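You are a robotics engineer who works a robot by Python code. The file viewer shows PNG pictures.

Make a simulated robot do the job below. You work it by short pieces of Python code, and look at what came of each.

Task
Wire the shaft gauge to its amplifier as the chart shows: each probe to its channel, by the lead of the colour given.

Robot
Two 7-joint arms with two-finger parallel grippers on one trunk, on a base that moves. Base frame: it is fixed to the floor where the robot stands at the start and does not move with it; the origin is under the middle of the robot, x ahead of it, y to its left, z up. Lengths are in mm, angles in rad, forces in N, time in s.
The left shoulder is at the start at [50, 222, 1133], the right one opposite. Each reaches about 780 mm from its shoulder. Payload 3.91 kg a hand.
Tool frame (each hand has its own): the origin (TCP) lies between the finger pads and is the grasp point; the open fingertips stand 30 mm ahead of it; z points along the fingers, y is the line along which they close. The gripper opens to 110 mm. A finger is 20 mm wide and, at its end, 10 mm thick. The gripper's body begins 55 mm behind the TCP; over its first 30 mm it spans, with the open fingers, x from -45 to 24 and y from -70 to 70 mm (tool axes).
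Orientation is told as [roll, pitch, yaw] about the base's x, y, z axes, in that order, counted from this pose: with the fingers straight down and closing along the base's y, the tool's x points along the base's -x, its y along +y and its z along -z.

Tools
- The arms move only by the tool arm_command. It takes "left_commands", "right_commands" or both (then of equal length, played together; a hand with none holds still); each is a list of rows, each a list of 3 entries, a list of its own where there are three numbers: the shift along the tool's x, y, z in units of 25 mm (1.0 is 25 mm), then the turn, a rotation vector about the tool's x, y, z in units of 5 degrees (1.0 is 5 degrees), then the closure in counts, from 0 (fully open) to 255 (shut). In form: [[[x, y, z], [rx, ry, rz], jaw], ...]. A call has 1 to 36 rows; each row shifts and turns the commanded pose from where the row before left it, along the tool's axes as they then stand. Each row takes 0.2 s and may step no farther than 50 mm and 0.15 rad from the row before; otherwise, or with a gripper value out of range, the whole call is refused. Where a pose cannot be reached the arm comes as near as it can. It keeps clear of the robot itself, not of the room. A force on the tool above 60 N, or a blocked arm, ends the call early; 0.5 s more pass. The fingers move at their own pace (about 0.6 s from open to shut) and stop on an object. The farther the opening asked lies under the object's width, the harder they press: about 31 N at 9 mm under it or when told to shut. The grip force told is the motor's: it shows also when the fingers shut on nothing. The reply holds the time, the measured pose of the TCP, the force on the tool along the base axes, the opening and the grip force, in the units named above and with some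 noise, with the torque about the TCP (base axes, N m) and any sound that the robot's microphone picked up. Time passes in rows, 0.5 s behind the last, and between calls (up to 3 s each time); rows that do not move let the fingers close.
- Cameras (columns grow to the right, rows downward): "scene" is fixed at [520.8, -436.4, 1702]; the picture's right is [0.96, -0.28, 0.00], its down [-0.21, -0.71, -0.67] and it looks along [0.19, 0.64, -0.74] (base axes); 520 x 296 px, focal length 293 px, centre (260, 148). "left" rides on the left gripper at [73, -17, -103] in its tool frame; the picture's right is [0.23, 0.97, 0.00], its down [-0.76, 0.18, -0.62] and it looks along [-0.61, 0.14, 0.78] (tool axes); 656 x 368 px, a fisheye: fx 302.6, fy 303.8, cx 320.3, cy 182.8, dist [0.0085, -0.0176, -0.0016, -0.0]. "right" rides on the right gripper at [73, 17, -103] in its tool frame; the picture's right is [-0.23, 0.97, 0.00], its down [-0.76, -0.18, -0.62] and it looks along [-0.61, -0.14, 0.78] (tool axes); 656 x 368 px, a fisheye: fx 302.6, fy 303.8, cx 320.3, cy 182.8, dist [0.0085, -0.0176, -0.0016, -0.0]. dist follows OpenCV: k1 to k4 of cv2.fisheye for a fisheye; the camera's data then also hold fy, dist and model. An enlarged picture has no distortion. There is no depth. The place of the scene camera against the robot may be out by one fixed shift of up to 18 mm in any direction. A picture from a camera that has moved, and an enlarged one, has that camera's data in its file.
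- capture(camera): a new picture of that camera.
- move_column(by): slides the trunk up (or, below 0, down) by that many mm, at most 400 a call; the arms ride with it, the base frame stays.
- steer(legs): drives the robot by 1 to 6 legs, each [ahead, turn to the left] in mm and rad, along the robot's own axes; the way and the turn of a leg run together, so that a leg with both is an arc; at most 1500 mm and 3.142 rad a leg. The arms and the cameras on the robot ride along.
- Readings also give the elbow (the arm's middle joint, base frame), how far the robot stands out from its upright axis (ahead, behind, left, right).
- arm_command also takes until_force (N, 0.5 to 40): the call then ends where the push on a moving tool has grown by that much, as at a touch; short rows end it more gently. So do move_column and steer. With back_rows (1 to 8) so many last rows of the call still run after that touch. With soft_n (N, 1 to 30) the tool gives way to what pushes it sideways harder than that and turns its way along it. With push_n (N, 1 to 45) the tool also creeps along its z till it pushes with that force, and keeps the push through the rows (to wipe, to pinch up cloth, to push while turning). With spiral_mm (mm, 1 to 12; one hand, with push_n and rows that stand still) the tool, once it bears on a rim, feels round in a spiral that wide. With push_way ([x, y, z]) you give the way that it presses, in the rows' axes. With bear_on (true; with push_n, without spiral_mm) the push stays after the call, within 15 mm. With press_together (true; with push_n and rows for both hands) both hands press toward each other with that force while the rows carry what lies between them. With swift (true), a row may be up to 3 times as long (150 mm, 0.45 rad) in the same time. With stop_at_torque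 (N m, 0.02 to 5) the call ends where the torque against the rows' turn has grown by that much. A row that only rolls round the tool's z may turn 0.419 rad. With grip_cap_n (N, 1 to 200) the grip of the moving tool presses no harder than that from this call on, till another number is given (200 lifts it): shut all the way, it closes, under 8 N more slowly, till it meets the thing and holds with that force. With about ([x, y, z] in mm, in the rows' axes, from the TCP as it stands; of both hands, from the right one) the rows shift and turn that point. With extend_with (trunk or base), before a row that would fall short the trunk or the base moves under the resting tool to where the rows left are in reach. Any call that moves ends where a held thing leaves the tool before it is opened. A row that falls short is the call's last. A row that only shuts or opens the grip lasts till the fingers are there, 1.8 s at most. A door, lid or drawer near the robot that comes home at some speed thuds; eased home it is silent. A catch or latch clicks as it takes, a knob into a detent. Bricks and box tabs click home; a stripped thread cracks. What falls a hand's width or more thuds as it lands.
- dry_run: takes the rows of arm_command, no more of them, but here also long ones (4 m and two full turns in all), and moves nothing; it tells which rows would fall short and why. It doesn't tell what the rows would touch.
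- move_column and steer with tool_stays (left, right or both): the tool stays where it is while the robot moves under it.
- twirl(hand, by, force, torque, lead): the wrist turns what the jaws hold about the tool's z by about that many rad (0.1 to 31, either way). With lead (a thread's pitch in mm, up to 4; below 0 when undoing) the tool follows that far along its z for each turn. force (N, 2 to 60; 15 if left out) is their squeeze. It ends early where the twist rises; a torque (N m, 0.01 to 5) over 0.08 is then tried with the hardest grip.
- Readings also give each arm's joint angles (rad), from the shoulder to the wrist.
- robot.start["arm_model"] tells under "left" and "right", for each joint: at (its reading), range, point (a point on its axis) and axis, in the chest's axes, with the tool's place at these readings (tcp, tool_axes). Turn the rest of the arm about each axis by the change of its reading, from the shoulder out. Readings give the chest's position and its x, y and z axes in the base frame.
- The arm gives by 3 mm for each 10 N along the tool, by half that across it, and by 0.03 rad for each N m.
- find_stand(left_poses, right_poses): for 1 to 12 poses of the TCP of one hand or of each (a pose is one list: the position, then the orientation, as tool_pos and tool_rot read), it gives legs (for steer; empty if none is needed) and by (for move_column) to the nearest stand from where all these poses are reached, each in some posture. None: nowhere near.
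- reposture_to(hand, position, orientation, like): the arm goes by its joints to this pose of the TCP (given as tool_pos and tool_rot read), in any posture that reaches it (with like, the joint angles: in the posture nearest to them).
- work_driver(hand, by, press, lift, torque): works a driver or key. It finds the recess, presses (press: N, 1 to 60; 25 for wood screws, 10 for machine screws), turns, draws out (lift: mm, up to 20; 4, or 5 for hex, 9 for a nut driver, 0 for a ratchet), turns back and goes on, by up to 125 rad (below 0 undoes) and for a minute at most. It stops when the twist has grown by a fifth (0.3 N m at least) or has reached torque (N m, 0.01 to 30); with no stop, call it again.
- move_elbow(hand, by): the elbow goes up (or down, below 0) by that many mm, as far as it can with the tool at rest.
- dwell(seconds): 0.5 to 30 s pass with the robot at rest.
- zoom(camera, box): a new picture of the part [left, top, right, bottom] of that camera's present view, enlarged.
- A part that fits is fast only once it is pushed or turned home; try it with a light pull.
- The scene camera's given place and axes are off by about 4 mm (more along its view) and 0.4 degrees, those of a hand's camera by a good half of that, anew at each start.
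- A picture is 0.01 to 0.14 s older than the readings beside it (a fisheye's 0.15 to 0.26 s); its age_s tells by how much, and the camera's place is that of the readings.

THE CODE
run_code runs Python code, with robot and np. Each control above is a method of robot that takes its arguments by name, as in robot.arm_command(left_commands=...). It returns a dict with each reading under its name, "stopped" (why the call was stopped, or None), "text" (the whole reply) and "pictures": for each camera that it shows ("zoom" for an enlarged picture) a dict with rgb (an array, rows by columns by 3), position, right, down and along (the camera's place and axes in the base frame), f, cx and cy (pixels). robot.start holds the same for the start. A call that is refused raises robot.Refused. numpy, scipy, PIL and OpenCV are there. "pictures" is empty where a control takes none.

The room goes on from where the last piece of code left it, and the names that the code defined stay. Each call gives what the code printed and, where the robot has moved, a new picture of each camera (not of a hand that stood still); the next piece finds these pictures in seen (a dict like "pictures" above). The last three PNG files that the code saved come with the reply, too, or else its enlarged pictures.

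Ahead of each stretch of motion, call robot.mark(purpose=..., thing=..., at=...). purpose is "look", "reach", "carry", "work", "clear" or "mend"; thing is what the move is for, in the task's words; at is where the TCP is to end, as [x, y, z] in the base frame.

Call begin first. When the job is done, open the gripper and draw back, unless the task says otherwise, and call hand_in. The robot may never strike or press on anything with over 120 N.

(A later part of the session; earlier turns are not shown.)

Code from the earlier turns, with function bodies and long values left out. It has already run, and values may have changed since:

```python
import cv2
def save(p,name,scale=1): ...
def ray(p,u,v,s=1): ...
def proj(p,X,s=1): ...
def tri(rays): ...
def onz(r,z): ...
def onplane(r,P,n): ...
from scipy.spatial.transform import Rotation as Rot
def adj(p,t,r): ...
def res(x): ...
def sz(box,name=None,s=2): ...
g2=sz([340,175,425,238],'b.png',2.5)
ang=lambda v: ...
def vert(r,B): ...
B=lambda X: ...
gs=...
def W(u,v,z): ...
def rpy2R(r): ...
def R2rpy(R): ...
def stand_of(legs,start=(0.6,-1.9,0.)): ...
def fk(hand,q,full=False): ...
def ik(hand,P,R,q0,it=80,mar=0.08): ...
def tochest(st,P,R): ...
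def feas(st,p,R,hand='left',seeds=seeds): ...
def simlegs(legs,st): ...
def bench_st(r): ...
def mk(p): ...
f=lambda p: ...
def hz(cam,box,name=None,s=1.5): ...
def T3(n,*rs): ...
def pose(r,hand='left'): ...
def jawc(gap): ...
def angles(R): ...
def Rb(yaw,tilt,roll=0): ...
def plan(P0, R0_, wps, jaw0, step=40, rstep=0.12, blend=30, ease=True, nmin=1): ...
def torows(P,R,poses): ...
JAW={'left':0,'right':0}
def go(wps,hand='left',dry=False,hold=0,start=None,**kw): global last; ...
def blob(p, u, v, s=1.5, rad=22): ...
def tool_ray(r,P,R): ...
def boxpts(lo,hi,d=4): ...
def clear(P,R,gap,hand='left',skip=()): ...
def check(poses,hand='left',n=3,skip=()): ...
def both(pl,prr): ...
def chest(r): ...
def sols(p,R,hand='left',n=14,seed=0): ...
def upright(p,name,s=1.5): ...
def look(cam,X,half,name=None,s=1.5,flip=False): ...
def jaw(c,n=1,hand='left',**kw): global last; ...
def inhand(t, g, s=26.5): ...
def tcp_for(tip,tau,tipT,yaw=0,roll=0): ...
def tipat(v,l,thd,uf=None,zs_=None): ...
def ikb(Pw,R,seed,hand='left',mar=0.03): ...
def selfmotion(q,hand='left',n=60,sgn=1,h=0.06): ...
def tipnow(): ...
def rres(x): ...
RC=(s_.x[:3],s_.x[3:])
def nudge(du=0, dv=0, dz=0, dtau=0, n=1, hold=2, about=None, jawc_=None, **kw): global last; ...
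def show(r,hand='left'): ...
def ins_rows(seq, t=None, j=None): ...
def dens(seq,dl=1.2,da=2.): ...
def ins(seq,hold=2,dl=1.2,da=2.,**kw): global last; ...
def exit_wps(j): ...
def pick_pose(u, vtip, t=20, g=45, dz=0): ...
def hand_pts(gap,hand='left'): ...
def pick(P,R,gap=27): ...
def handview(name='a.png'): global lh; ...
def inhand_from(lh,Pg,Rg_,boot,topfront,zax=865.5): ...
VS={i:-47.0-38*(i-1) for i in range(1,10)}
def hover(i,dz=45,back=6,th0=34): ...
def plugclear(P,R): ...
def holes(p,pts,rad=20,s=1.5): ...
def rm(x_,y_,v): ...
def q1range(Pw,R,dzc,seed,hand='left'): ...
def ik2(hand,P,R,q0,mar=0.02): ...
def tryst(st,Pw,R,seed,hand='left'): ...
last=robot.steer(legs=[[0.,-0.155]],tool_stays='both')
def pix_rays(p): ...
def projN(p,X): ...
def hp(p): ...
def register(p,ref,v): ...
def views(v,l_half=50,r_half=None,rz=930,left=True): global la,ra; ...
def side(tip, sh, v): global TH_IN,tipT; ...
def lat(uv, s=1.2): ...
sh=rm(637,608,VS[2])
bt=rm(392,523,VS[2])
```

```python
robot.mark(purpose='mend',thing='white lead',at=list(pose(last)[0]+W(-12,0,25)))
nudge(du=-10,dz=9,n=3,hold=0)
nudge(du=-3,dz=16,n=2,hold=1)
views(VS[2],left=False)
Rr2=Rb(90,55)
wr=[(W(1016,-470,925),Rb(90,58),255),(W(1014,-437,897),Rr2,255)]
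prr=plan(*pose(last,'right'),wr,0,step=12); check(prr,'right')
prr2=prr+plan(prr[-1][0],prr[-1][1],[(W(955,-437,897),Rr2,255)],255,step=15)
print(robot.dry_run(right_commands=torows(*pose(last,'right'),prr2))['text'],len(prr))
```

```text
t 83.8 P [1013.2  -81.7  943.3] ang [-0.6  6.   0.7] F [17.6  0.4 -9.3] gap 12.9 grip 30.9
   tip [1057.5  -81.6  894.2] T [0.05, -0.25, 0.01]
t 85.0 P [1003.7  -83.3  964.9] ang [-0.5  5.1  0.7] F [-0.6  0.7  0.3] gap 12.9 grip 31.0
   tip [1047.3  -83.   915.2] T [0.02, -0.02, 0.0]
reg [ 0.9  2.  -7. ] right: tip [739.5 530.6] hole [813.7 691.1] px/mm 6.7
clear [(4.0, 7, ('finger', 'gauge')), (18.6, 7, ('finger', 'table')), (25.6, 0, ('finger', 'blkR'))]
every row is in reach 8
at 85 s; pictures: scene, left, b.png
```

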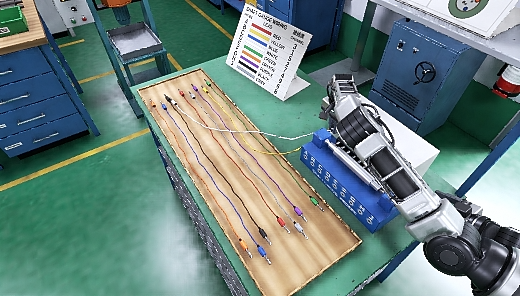

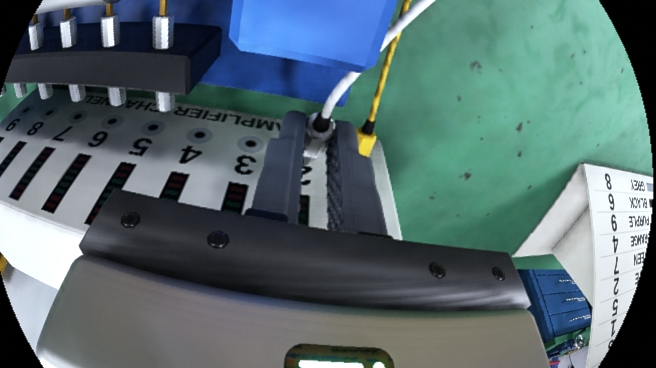

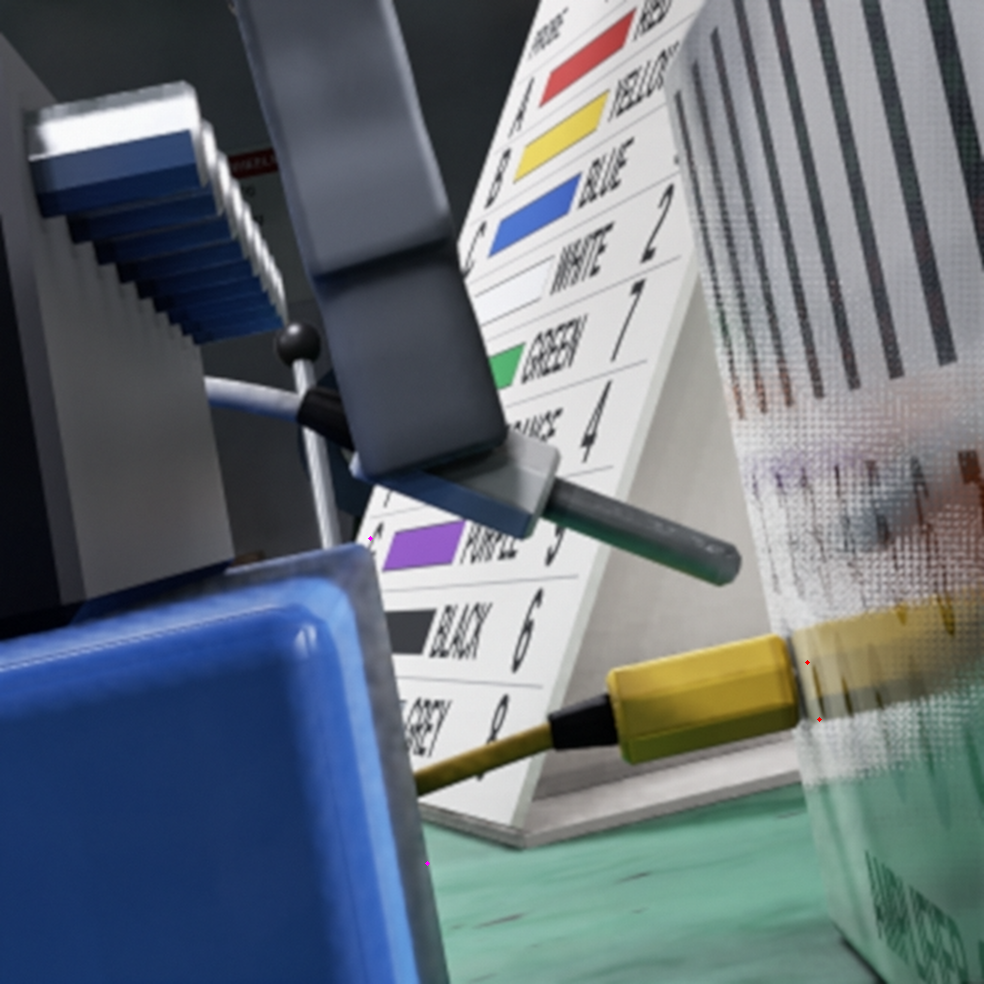

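```python
robot.mark(purpose='reach',thing='shaft gauge',at=list(W(1014,-437,897)))
go(wr,hand='right',step=12)
robot.mark(purpose='work',thing='shaft gauge',at=list(W(965,-437,897)))
gref=sz([340,175,425,238])
def rpush(d,n,hold=2,**kw):
    global last
    P,R=pose(last,'right'); rows=[[(R.T@W(*d)/25/n).tolist(),[0,0,0],JAW['right']]]*n+[[[0,0,0],[0,0,0],JAW['right']]]*hold
    last=robot.arm_command(right_commands=rows,**kw); show(last,'right'); print('   T',last['right_wrist_torque'])
rpush((-24,0,0),10)
g2b=sz([340,175,425,238],'a.png',2.5)
```

```text
t 86.9 P [1012.9 -437.1  896.1] ang [89.7 55.2  0.1] F [-0.3 -1.   0.8] gap 0.0 grip 24.5
t 89.4 P [1009.2 -438.3  895.6] ang [87.9 55.2 -0.2] F [28.3  2.5  5.4] gap 0.0 grip 24.0
   T [-0.09, 0.33, -0.28]
at 89 s; pictures: scene, right, a.png
```

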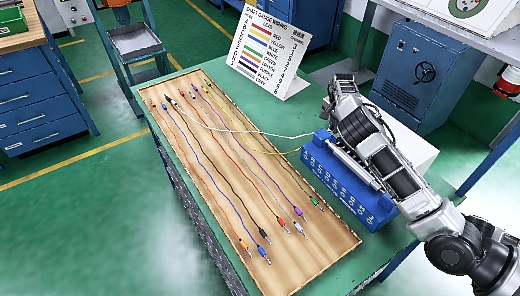

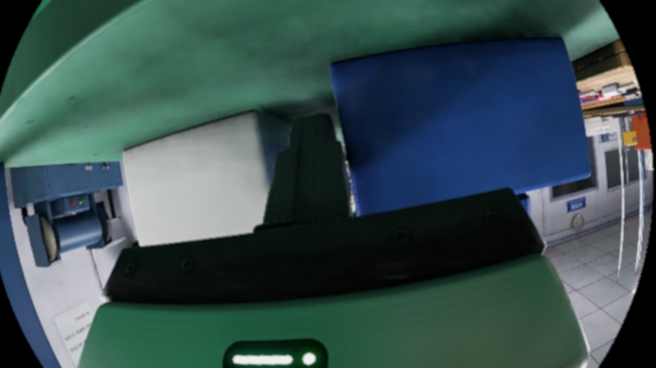

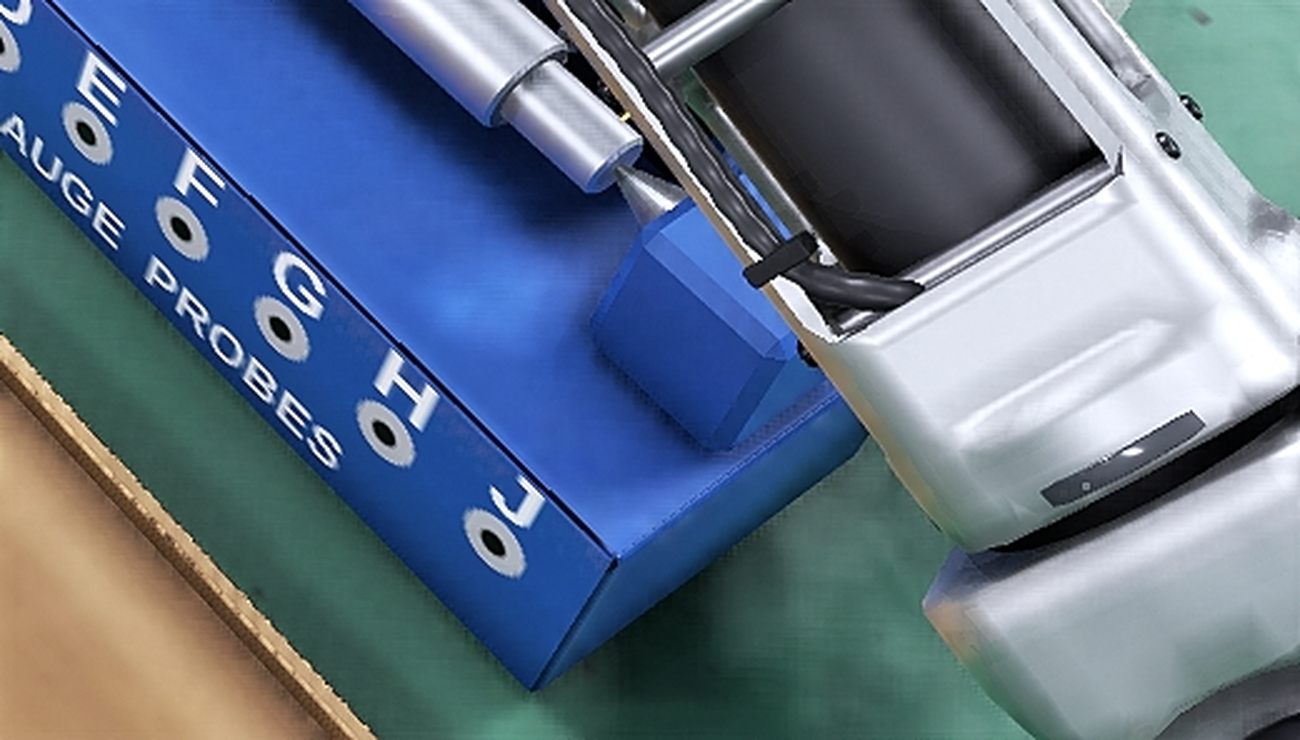

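```python
rpush((-15,0,0),8,hold=3)
g2c=sz([340,175,425,238],'a.png',2.5)
def shift(a,b,box):
    A=np.asarray(a['rgb']).astype(np.float32).mean(2)[box[1]:box[3],box[0]:box[2]]; Bq=np.asarray(b['rgb']).astype(np.float32).mean(2)[box[1]:box[3],box[0]:box[2]]
    return cv2.phaseCorrelate(A,Bq,cv2.createHanningWindow(A.shape[::-1],cv2.CV_32F))
print(shift(g2,g2c,(130,130,258,258)),shift(g2,g2b,(130,130,258,258)))
```

```text
t 91.7 P [ 999.3 -441.1  897.6] ang [87.9 54.8 -0.5] F [39.  -2.8  6.2] gap 0.0 grip 23.5
   T [-0.06, 0.39, -0.25]
((-11.131004076748795, 3.622494119733581), 0.8804268572712317) ((0.1000266672687502, -0.12471656148264287), 0.9052700685570017)
at 92 s; pictures: scene, right, a.png
```

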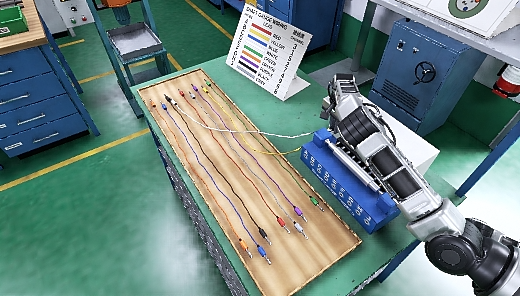

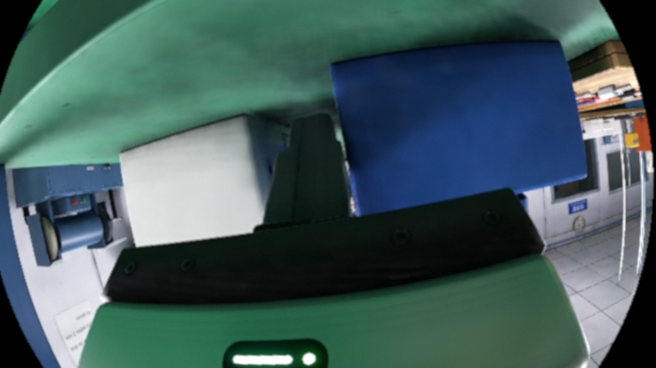

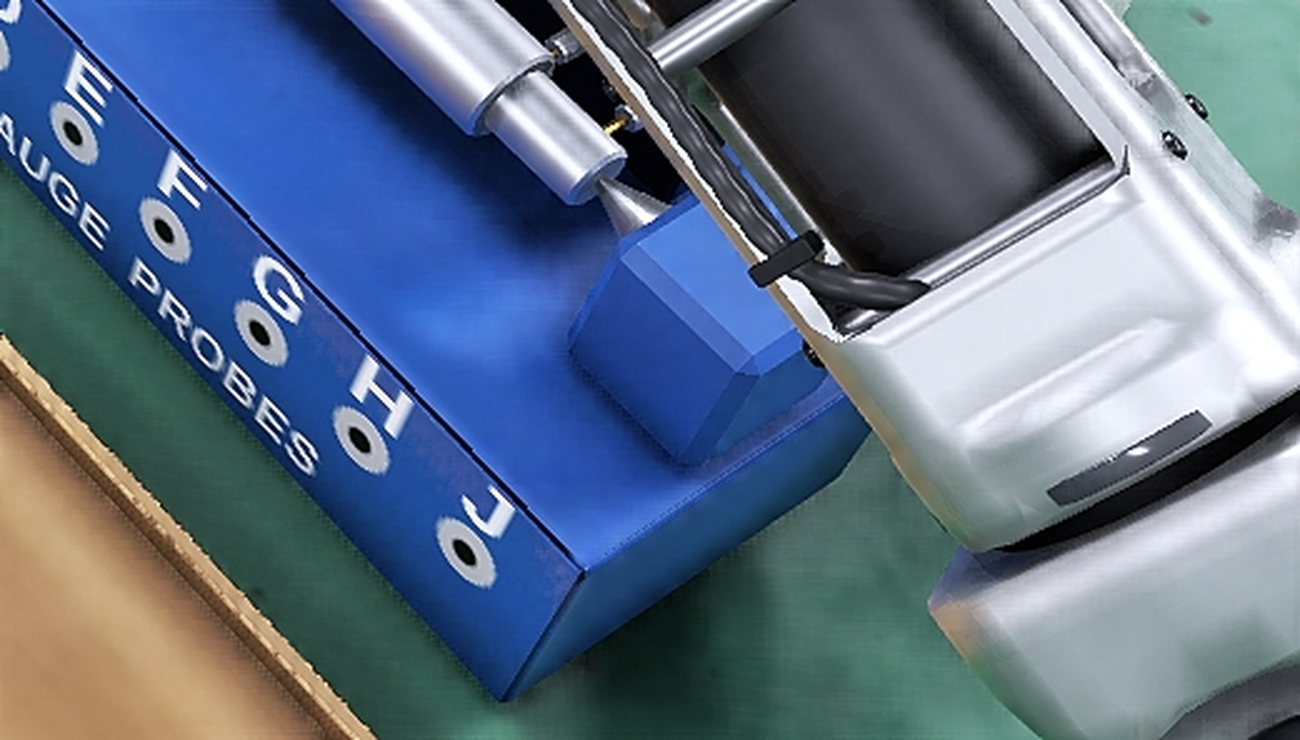

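```python
def gauge_pose(guess=None,name=None):
    # sockets A..J in the scene camera, on the plane of their height
    global GS
    p1=sz([295,130,365,195]); p2=sz([335,170,405,235]); out={}
    for k,n in enumerate('ABCDEFGHJ'):
        p=p1 if k<4 else p2; X=GS[n] if guess is None else guess[n]
        uv=proj(p,W(*X),1); g=cv2.GaussianBlur(np.asarray(p['rgb']).astype(np.float32)[...,0],(0,0),0.8)
        k1=np.zeros((25,25),np.float32); yy,xx=np.mgrid[-12:13,-12:13]; r=np.hypot(xx*1.25,yy); k1[r<3.5]=-1/ (r<3.5).sum(); k1[(r>6)&(r<10)]=1/((r>6)&(r<10)).sum()
        sc=cv2.filter2D(g,-1,k1); Y,Xg=np.mgrid[:g.shape[0],:g.shape[1]]; sc[np.hypot(Xg-uv[0],Y-uv[1])>16]=-1e9
        i=np.unravel_index(np.argmax(sc),sc.shape)
        if sc[i]<35: continue
        c_=blob(p,i[1],i[0],1,6); out[n]=B(onz(ray(p,*c_),891.0))
    if name: save(p1,'a.png',2); save(p2,'b.png',2)
    ks=np.array(['ABCDEFGHJ'.index(n) for n in out]); A=np.array(list(out.values()))
    fu=np.polyfit(ks,A[:,0],1); fv=np.polyfit(ks,A[:,1],1)
    GS={n:np.array([np.polyval(fu,k),np.polyval(fv,k),891.0]) for k,n in enumerate('ABCDEFGHJ')}
    print(''.join(out),'A',GS['A'],'E',GS['E'],'J',GS['J'],'res',np.abs(np.polyval(fu,ks)-A[:,0]).max().round(1))
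    return GS
G0={n:np.array([863.3,-100.5-37.9*k,891.]) for k,n in enumerate('ABCDEFGHJ')}
print([B(onz(ray(p,u,v,2.5),891)) for p,u,v in (gs['A'],gs['E'],gs['J'])])
GS={n:X+np.array([-10*k/8,0,0]) for k,(n,X) in enumerate(G0.items())}
gauge_pose(name=True);
```

```text
[array([ 863.9, -100. ,  891. ]), array([ 863.3, -252.4,  891. ]), array([ 862.5, -403.9,  891. ])]
ABCDEFGHJ A [868.3 -94.5 891. ] E [ 860.5 -249.   891. ] J [ 852.7 -403.5  891. ] res 4.9
at 92 s; pictures: a.png, b.png
```

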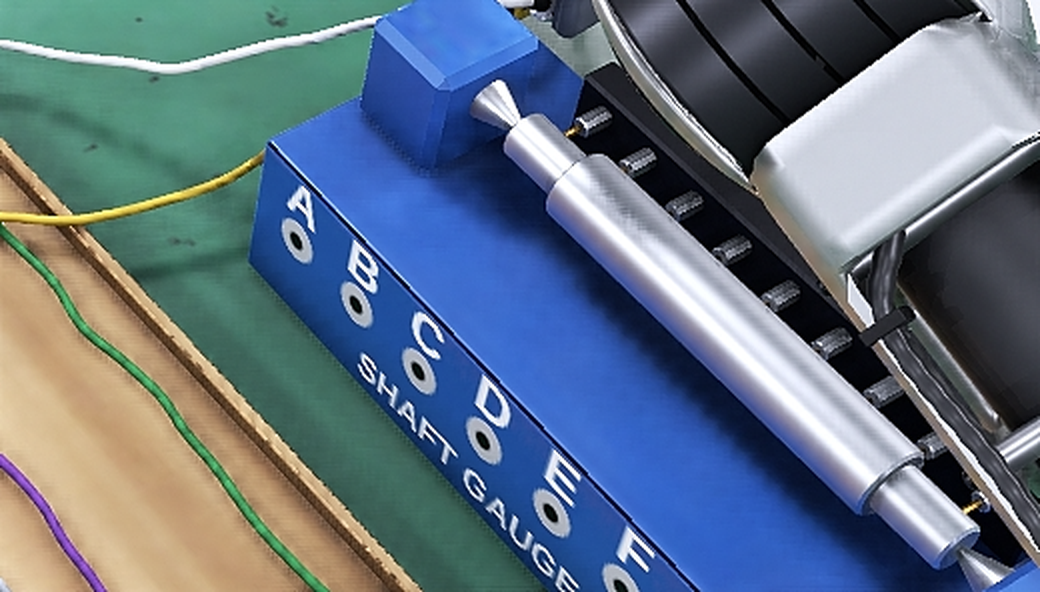

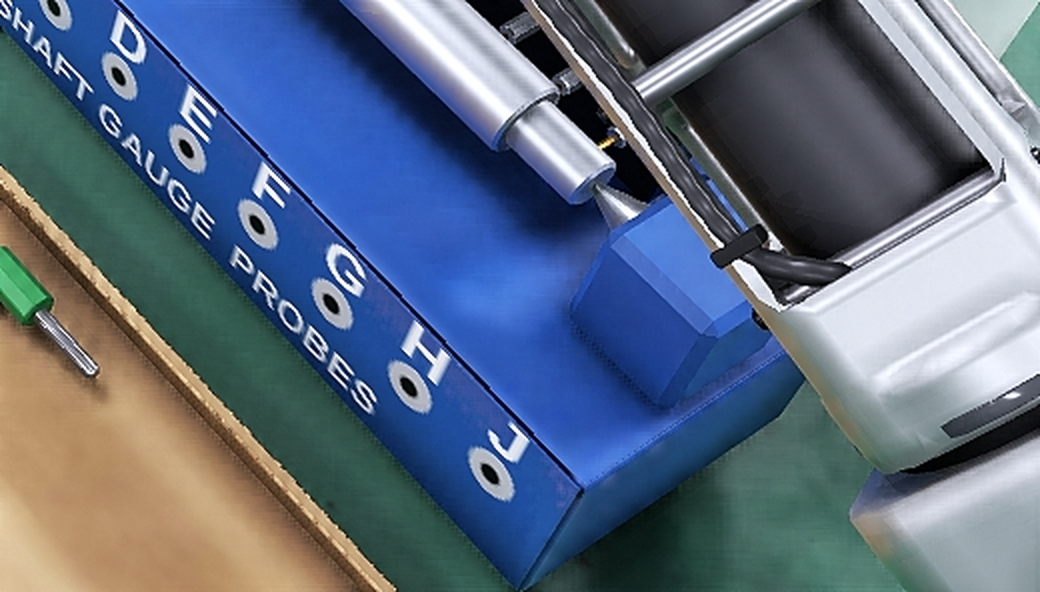

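```python
def gview():
    global gp1,gp2
    gp1=sz([290,130,360,195],'a.png',2); gp2=sz([330,170,400,240],'b.png',2)
def gset(a,j,p1=None,p2=None):
    global GS
    p1=gp1 if p1 is None else p1; p2=gp2 if p2 is None else p2
    A=B(onz(ray(p1,*blob(p1,*a,2,9),2),891)); J=B(onz(ray(p2,*blob(p2,*j,2,9),2),891))
    GS={n:A+(J-A)*k/8 for k,n in enumerate('ABCDEFGHJ')}
    A0=np.array([863.9,-100.,891]); J0=np.array([862.5,-403.9,891])
    def ctr(A,J):
        d=(A-J)/np.linalg.norm(A-J); return (A+J)/2+65*np.array([d[1],-d[0],0])
    print('A',A,'J',J,'moved A',A-A0,'J',J-J0,'centre',ctr(A,J)-ctr(A0,J0),'turn',round(np.degrees(np.arctan2(-(A-J)[0],(A-J)[1])-np.arctan2(-(A0-J0)[0],(A0-J0)[1])),1))
gset((297,241),(491,474),sz([295,130,365,195]),sz([335,170,405,235]))
```

```text
A [865.3 -98.1 891. ] J [ 854.  -401.9  891. ] moved A [1.4 1.9 0. ] J [-8.5  2.   0. ] centre [-3.6 -0.2  0. ] turn -1.9
at 92 s; pictures: 248_zoom.png, 249_zoom.png
```

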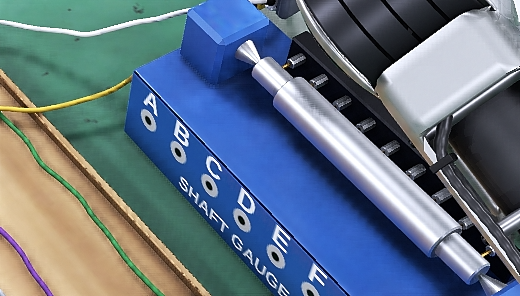

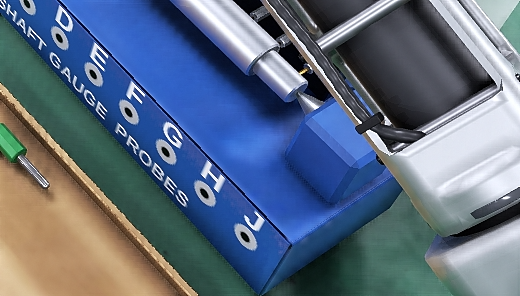

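```python
a,thd=side((736,571),(545,492),VS[2]) if False else (None,None)
a=rm(736,571,-83); b=rm(545,492,-83); thd=np.degrees(np.arctan2(b[2]-a[2],a[0]-b[0]))
P,R=pose(last); tipT=R.T@(W(*a)-P); tipT[1]=0; TH_IN=angles(R)[1]+thd; print(tipT,TH_IN)
Pd,Rd=tcp_for((750,-200,866.5),TH_IN,tipT,yaw=-90); print(B(Pd),clear(Pd,Rd,13)[:2])
wl=[(W(995,-84,1045),Rb(0,5),255),(W(900,-90,1050),Rb(-25,12),255),(W(770,-125,985),Rb(-85,TH_IN),255),(Pd+W(0,0,14),Rd,255)]
pl=plan(P,R,wl,255); check(pl); print(sorted(plugclear(p[0],p[1]) for p in pl)[:3])
Pr,Rr_=pose(last,'right')
prr=[(Pr+W(24,0,0)*f_,Rr_,255) for f_ in (0.3,0.6,0.85,1)]
rl,rr=both(pl,prr)
d=robot.dry_run(left_commands=rl)['text']; print(d)
if 'every row' in d:
    robot.mark(purpose='mend',thing='white lead, laid down to free the hand',at=list(Pd))
    last=robot.arm_command(left_commands=rl+[[[0,0,0],[0,0,0],255]]*2,right_commands=rr+[[[0,0,0],[0,0,0],255]]*2); show(last); show(last,'right'); print(tipnow())
```

```text
[-34.3   0.   57.4] 38.52921124710314
[ 750.  -137.4  890.1] [(0.9, 'finger', 'tray'), (7.4, 'finger', 'table')]
clear [(14.9, 18, ('finger', 'tray')), (21.4, 18, ('finger', 'table')), (27.8, 0, ('finger', 'gauge'))]
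[(9.7, 'amp'), (12.6, 'blkL'), (12.6, 'blkL')]
every row is in reach
t 97.0 P [ 749.3 -136.2  905.3] ang [-90.   38.6   0.1] F [-0.5 -0.6 -0.5] gap 12.9 grip 30.8
t 97.0 P [1000.6 -437.7  897.3] ang [89.7 54.9 -0.1] F [ 3.8 -1.8  0.9] gap 0.0 grip 23.9
[ 749.5 -198.8  881.8]
at 97 s; pictures: scene, left
```

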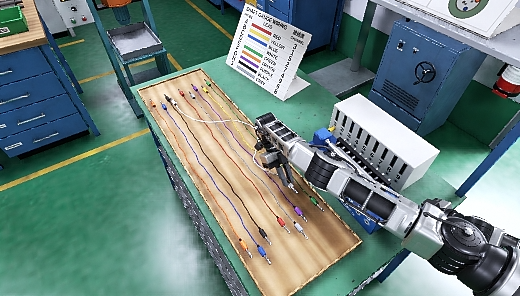

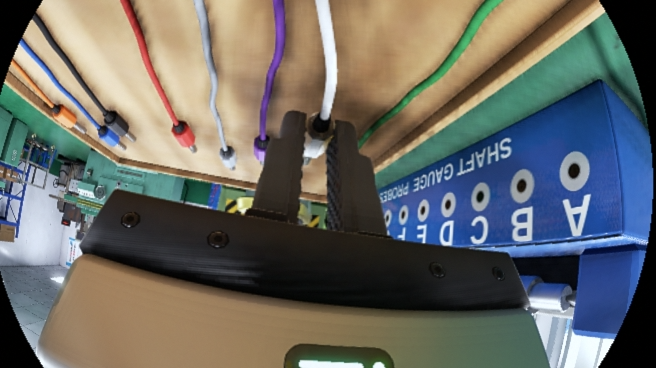

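```python
nudge(dz=-11,n=2,hold=0)
nudge(dz=-7,n=5,hold=0,until_force=2.5)
jaw(jawc(26),1)
Rp=Rb(0,6); P,R=pose(last); b=B(P)
wl=[(W(b[0],b[1]+6,b[2]+40),Rb(-90,32),jawc(26)),(W(830,-110,1035),Rb(-45,12),200),(W(1005,-95,1040),Rp,255),(W(1018,-95,985),Rp,255)]
pl=plan(P,R,wl,JAW['left']); check(pl)
pl2=pl+plan(pl[-1][0],pl[-1][1],[(W(1015,-95,930),Rp,255),(W(940,-95,930),Rp,255)],255)
d=robot.dry_run(left_commands=torows(P,R,pl2))['text']; print(d)
if 'every row' in d:
    robot.mark(purpose='reach',thing='shaft gauge',at=list(W(1015,-95,930)))
    go(wl,hold=2); print(last['left_joint angles'])
    la=look('left',W(1005,-95,925),90,'a.png',s=1.2)
    print(proj(la,W(999,-76,925),1.2),proj(la,W(999,-120,925),1.2))
    s2=sz([235,140,335,215],'b.png',2)
```

```text
t 97.8 P [ 746.5 -136.4  894.5] ang [-90.   38.6   0.2] F [ 0.4 -0.1 -0.2] gap 12.9 grip 31.2
   tip [ 746.7 -199.   871. ] T [-0.03, -0.01, 0.0]
t 99.0 P [ 747.9 -137.6  887.3] ang [-90.   38.6   0.2] F [-0.4  0.8  1.6] gap 12.9 grip 31.7
   tip [ 748.1 -200.1  863.8] T [0.01, 0.06, -0.04]
t 99.6 P [ 748.1 -137.8  887.5] ang [-90.   38.4   0.2] F [-0.5 -0.6  0.3] gap 25.9 grip 0.0
clear [(17.0, 0, ('finger', 'tray')), (21.9, 17, ('finger', 'amp')), (23.5, 0, ('finger', 'table'))]
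every row is in reach
t 103.8 P [1017.4  -94.7  981.5] ang [-0.2  5.7 -0.3] F [-0.5 -0.5 -0.7] gap 0.1 grip 24.4
[1.201, 1.47, -0.984, 1.054, 1.497, -1.667, -0.67]
[525.4 409.9] [219.7 338.3]
at 104 s; pictures: scene, left, a.png, b.png
```

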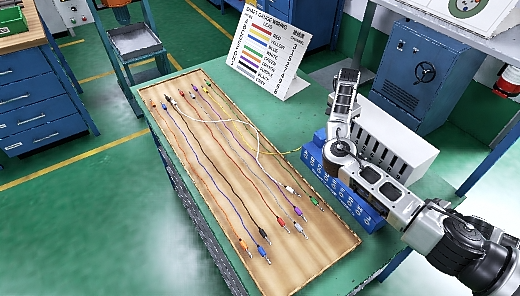

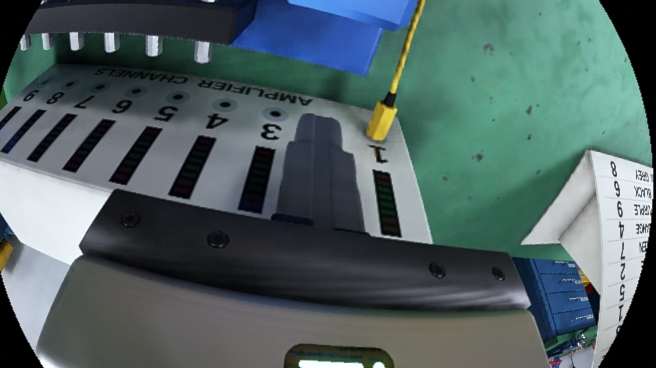

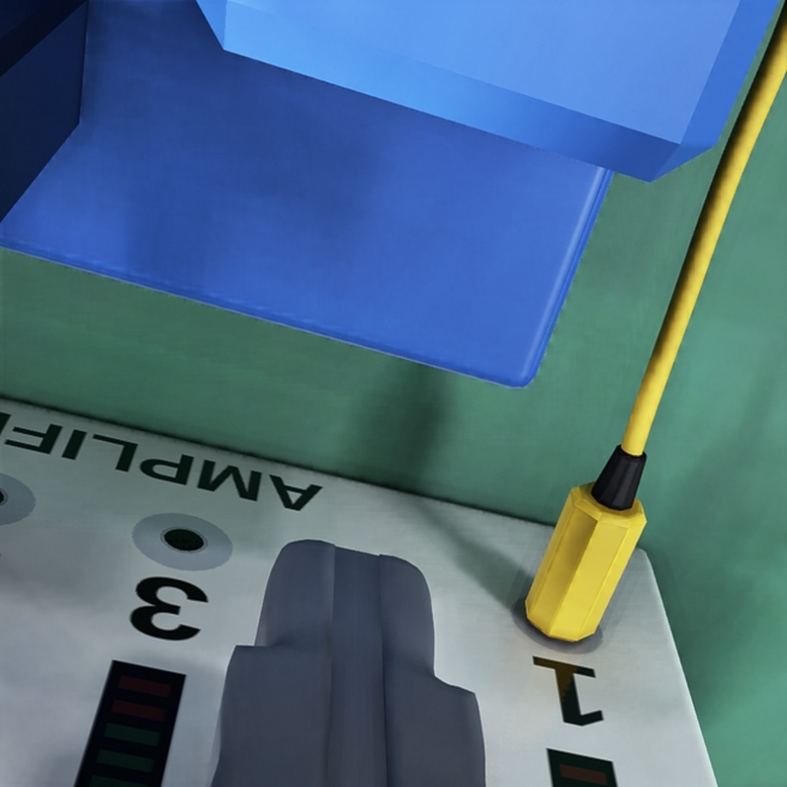

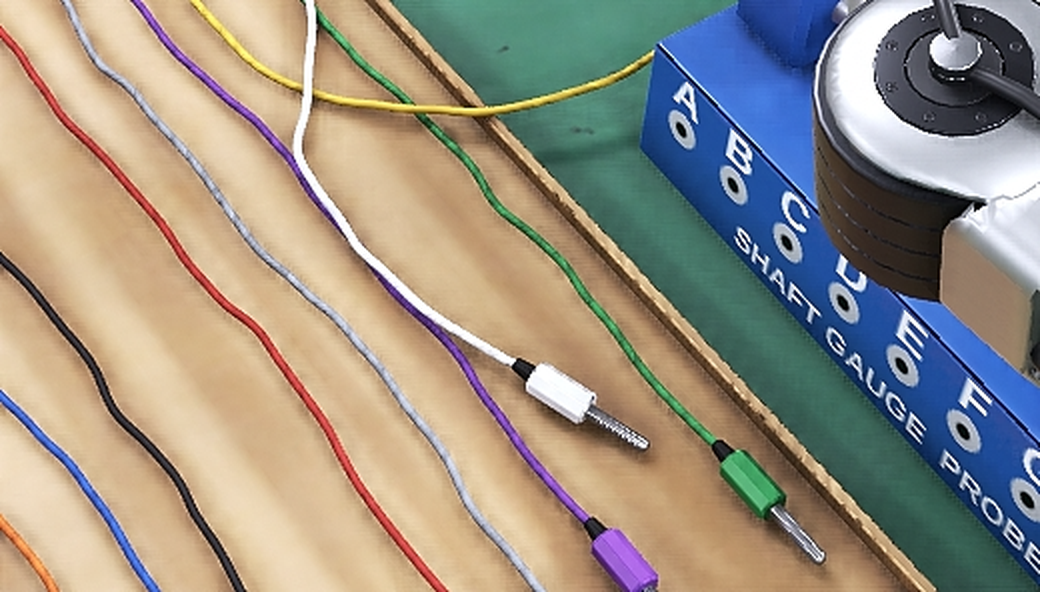

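```python
go([(W(1012,-95,929),Rp,255)],step=20)
robot.mark(purpose='work',thing='shaft gauge, slid forward to open the gap',at=list(W(962,-95,929)))
def push2(dl,dr,n,hold=2):
    global last
    rl=[[(pose(last)[1].T@W(*dl)/25/n).tolist(),[0,0,0],255]]*n+[[[0,0,0],[0,0,0],255]]*hold
    rr=[[(pose(last,'right')[1].T@W(*dr)/25/n).tolist(),[0,0,0],255]]*n+[[[0,0,0],[0,0,0],255]]*hold
    last=robot.arm_command(left_commands=rl,right_commands=rr); show(last); show(last,'right')
push2((-56,0,-2),(-38,0,0),16)
gview()
```

```text
t 105.2 P [1012.5  -97.5  931.5] ang [ 0.2  6.4 -0.1] F [ 0.1 -0.3 -0.5] gap 0.1 grip 24.2
t 109.2 P [977.  -96.5 931.8] ang [-0.4  8.2 -0. ] F [34.1  6.6  3.3] gap 0.1 grip 24.2
t 109.2 P [ 981.5 -439.3  896.7] ang [88.  54.7  0.2] F [29.7 -1.5  6.1] gap 0.0 grip 23.4
at 109 s; pictures: scene, right, left, a.png, b.png
```

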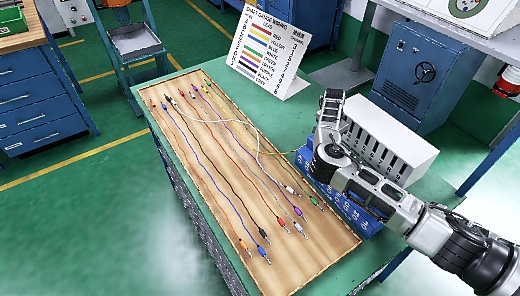

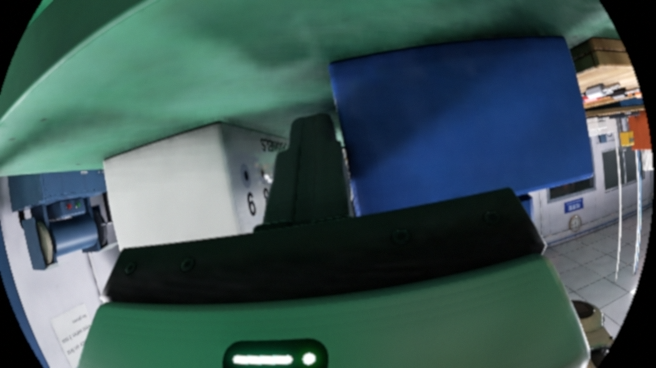

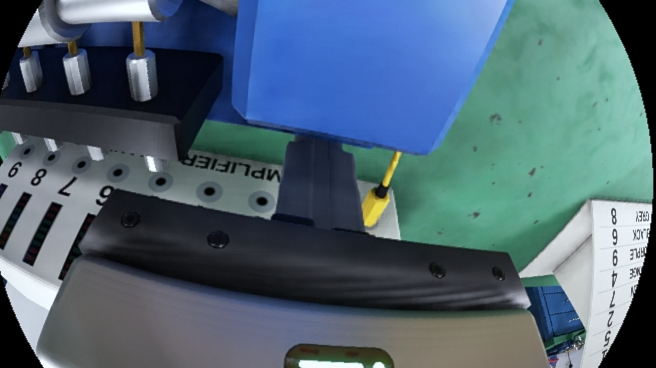

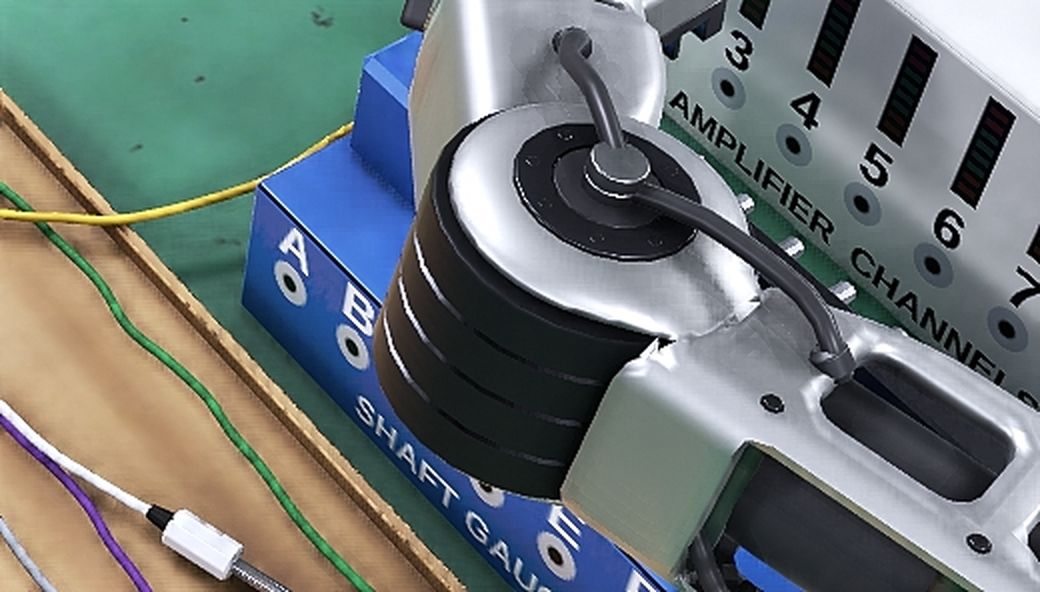

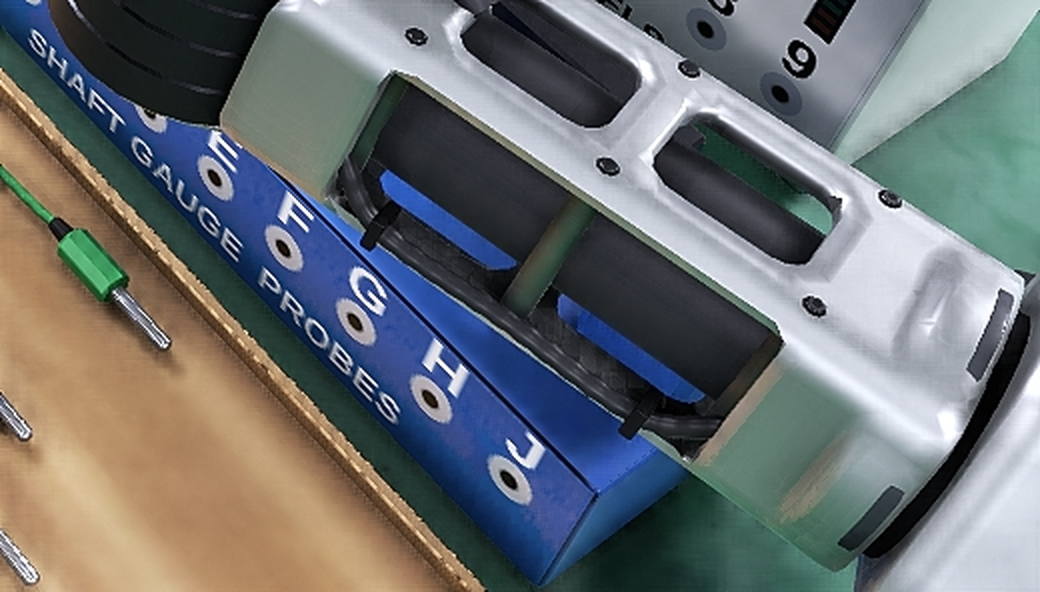

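```python
gset((289,283),(510,479))
dA=-44-(GS['A'][0]-863.9); dJ=-44-(GS['J'][0]-862.5); print(dA,dJ)
if -25<dA<0 and -25<dJ<0:
    push2((dA,0,0),(dJ,0,0),7)
    gview()
```

```text
A [ 834.4 -103.7  891. ] J [ 834.9 -407.6  891. ] moved A [-29.5  -3.7  -0. ] J [-27.6  -3.7   0. ] centre [-28.6  -3.3   0. ] turn 0.4
-14.471841365717864 -16.364987255020537
t 111.1 P [961.7 -98.2 930.8] ang [-0.4  8.1  0. ] F [33.9  4.2  2. ] gap 0.1 grip 24.6
t 111.1 P [ 971.5 -439.4  896.8] ang [88.  54.7  0.1] F [27.3 -0.5  3. ] gap 0.0 grip 24.3
at 111 s; pictures: scene, right, left, a.png, b.png
```

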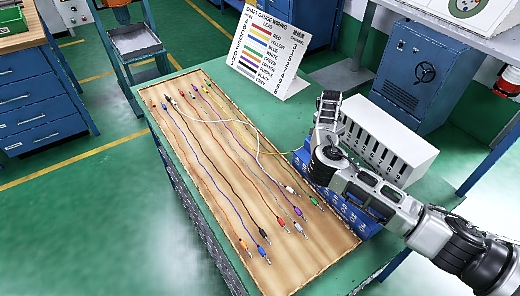

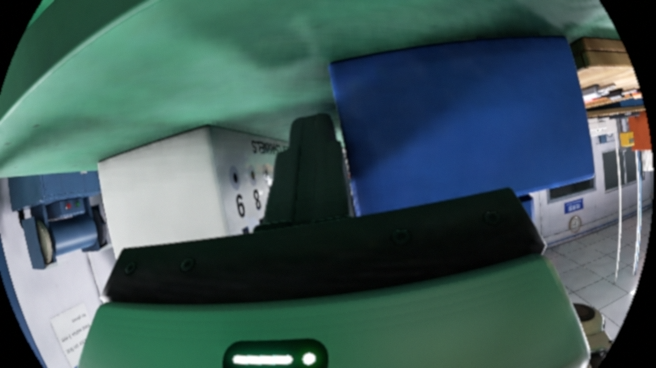

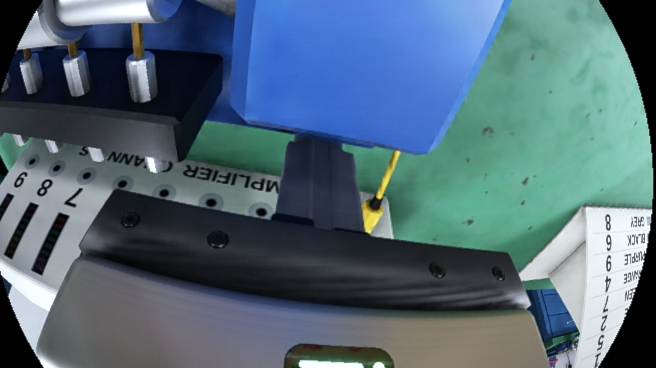

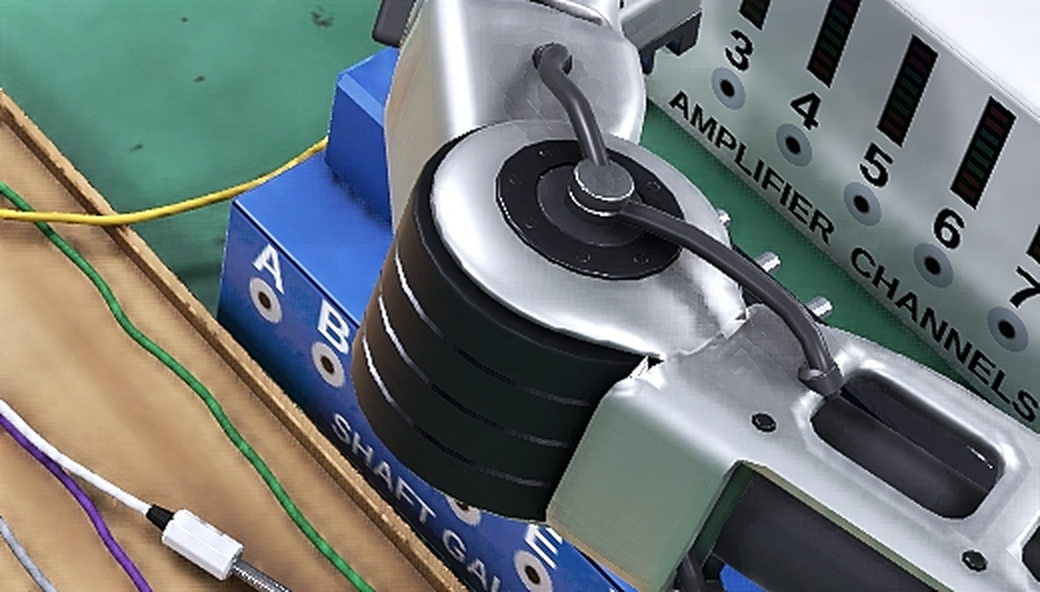

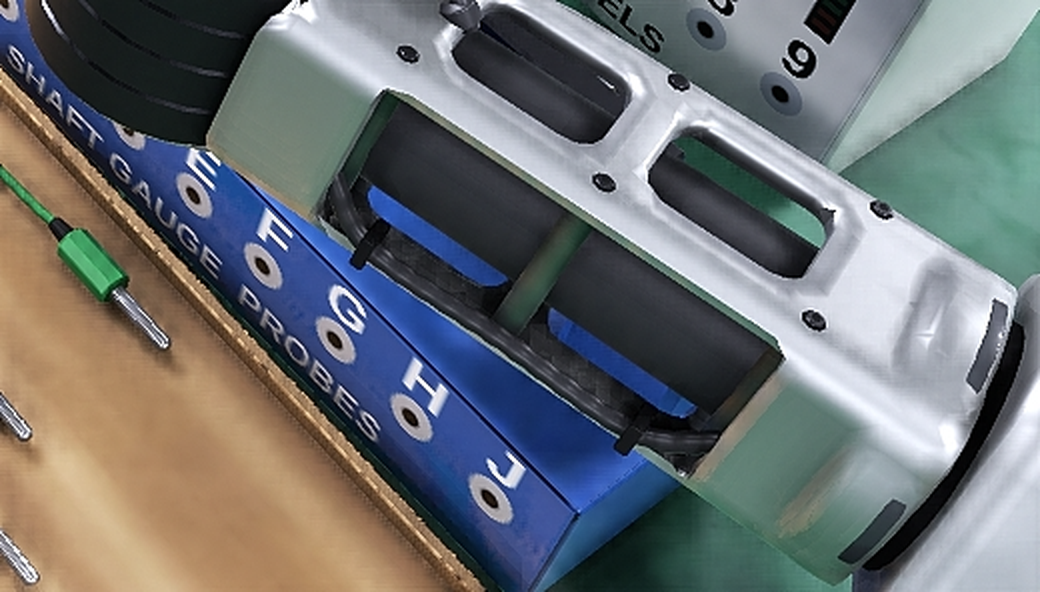

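```python
gset((264,300),(489,497))
```

```text
A [ 820.8 -104.9  891. ] J [ 823.9 -409.1  891. ] moved A [-43.1  -4.9   0. ] J [-38.6  -5.2   0. ] centre [-40.9  -4.1   0. ] turn 0.9
at 111 s; pictures: none, as the robot has not moved
```

```python
push2((-1.5,0,0),(-9.5,0,0),4)
gview()
gset((261,302),(476,506))
```

```text
t 112.5 P [960.2 -97.4 932.9] ang [-0.4  8.1 -0.1] F [35.5  4.2  0.5] gap 0.1 grip 24.3
t 112.5 P [ 970.6 -438.7  896.7] ang [88.1 54.7  0.1] F [26.1 -0.8  3. ] gap 0.0 grip 24.0
A [ 818.3 -105.4  891. ] J [ 817.9 -408.2  891. ] moved A [-45.6  -5.4   0. ] J [-44.6  -4.3   0. ] centre [-45.1  -4.6   0. ] turn 0.2
at 112 s; pictures: scene, a.png, b.png
```

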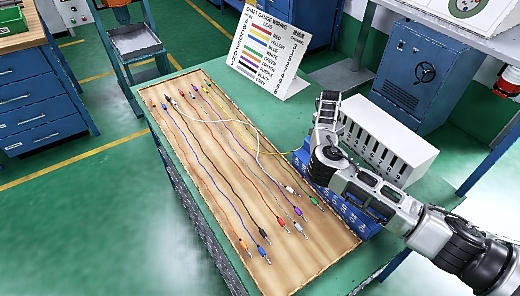

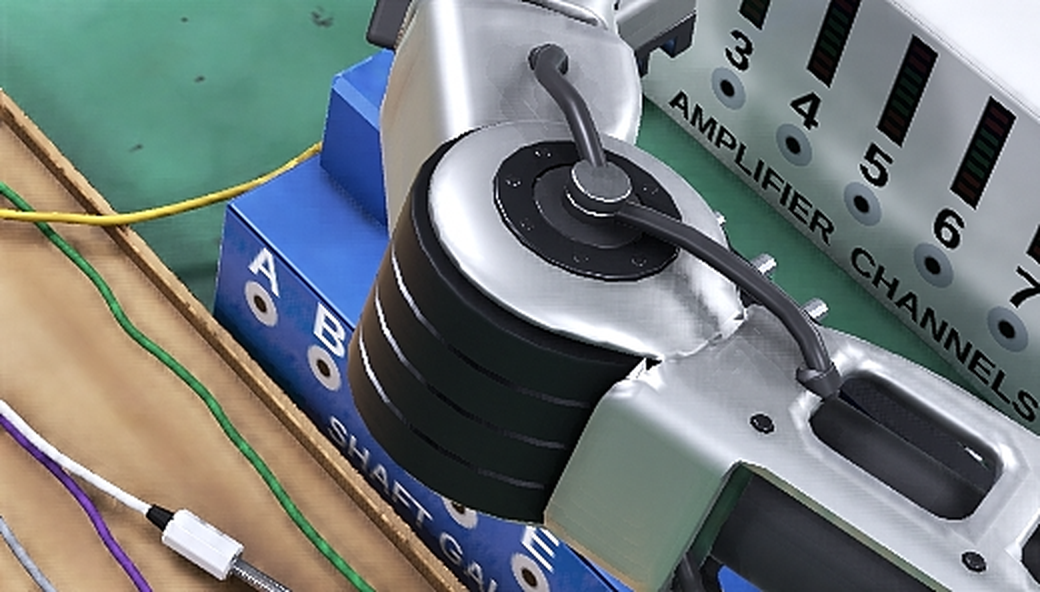

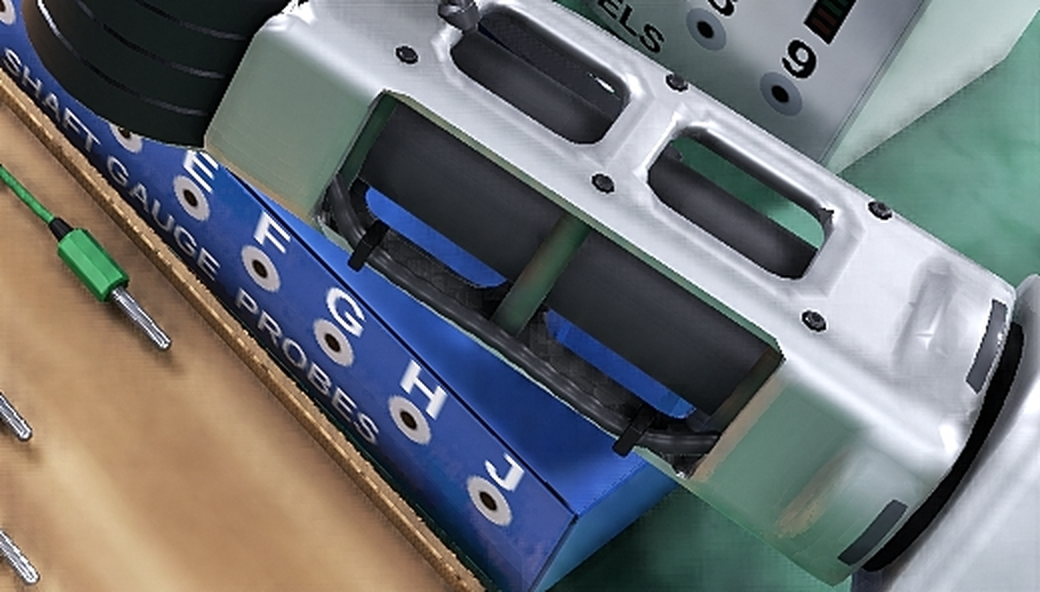

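```python
gset((260,303),(487,499))
print(last['text'])
Pr,Rr_=pose(last,'right')
print(robot.dry_run(right_commands=[[(Rr_.T@W(-5,0,0)/25).tolist(),[0,0,0],255]]*4)['text'])
```

```text
A [ 818.3 -105.4  891. ] J [ 822.8 -409.3  891. ] moved A [-45.6  -5.4   0. ] J [-39.7  -5.4   0. ] centre [-42.7  -4.1   0. ] turn 1.1
time: 112.5
left_tool_pos: [945.5, 193.7, 932.9]
left_tool_rot: [-0.002, -0.141, 0.296]
left_wrist_force: [32.6, 14.6, 0.5]
left_mean force: [33.03, 13.96, 1.27]
left_wrist_torque: [0.03, -0.21, 0.02]
left_finger_gap: 0.1
left_grip_force: 24.3
left_joint angles: [1.019, 1.723, -1.175, 1.237, 1.794, -1.347, -0.738]
left_elbow: [781.7, -68.4, 1151.4]
right_tool_pos: [1057.3, -128.9, 896.7]
right_tool_rot: [0.001, -0.954, 1.84]
right_wrist_force: [25.2, 7.0, 3.0]
right_mean force: [25.22, 7.74, 3.95]
right_wrist_torque: [-0.04, 0.25, -0.12]
right_finger_gap: 0.0
right_grip_force: 24.0
right_joint angles: [1.108, -0.379, -1.723, 1.571, -2.709, 0.902, -2.224]
right_elbow: [1317.4, -463.2, 1007.9]
left joints allow a turn about the tool's z of: [2.269, -3.665]
right joints allow a turn about the tool's z of: [0.0, -0.873]
trunk travel left (down, up): [-374.0, 109.0]
robot x, y, heading: [1022.3, -530.3, 0.544]
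stands out: [364.0, 293.0, 724.0, 293.0]
chest position: [1025.9, -529.5, 1130.5]
chest axes: [[0.8578, 0.5139, -0.0059], [-0.5139, 0.8579, 0.0013], [0.0058, 0.0019, 1.0]]
right hand would fall short: row 1, 2, 3, 4 (row 1: the arm would meet the robot's body; short by 5.0 mm and 0.0 rad; the last pose is in reach with the trunk moved by 100.0 mm; with extend_with the robot looks for a place from which the rows are in reach)
at 112 s; pictures: scene
```

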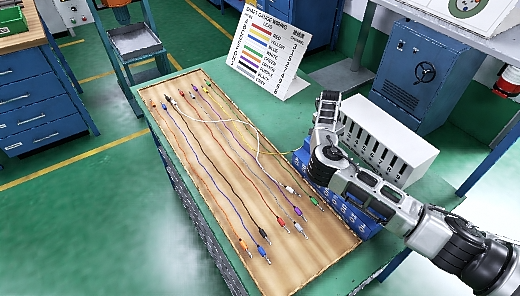

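```python
Pr,Rr_=pose(last,'right'); ab=np.array([0,0,20.]); poses=[]
for f_ in (0.33,0.66,1):
    Rn=Rot.from_euler('z',np.radians(13*f_)).as_matrix()@Rr_; poses.append((Pr+Rr_@ab-Rn@ab,Rn,255))
poses+=[(poses[2][0]+W(-2.5*k,0,0),poses[2][1],255) for k in (1,2,3)]
rr=torows(Pr,Rr_,poses)+[[[0,0,0],[0,0,0],255]]*2
d=robot.dry_run(right_commands=rr)['text']; print(d)
if 'every row' in d:
    last=robot.arm_command(right_commands=rr); show(last); show(last,'right'); gview()
```

```text
every row is in reach
t 114.2 P [959.9 -98.9 931.6] ang [-0.4  8.  -0.1] F [31.3  1.2  3. ] gap 0.1 grip 24.3
t 114.2 P [ 968.5 -436.   897.2] ang [100.8  54.6   0.2] F [30.9  7.3  4.2] gap 0.0 grip 24.3
at 114 s; pictures: scene, right, a.png, b.png
```

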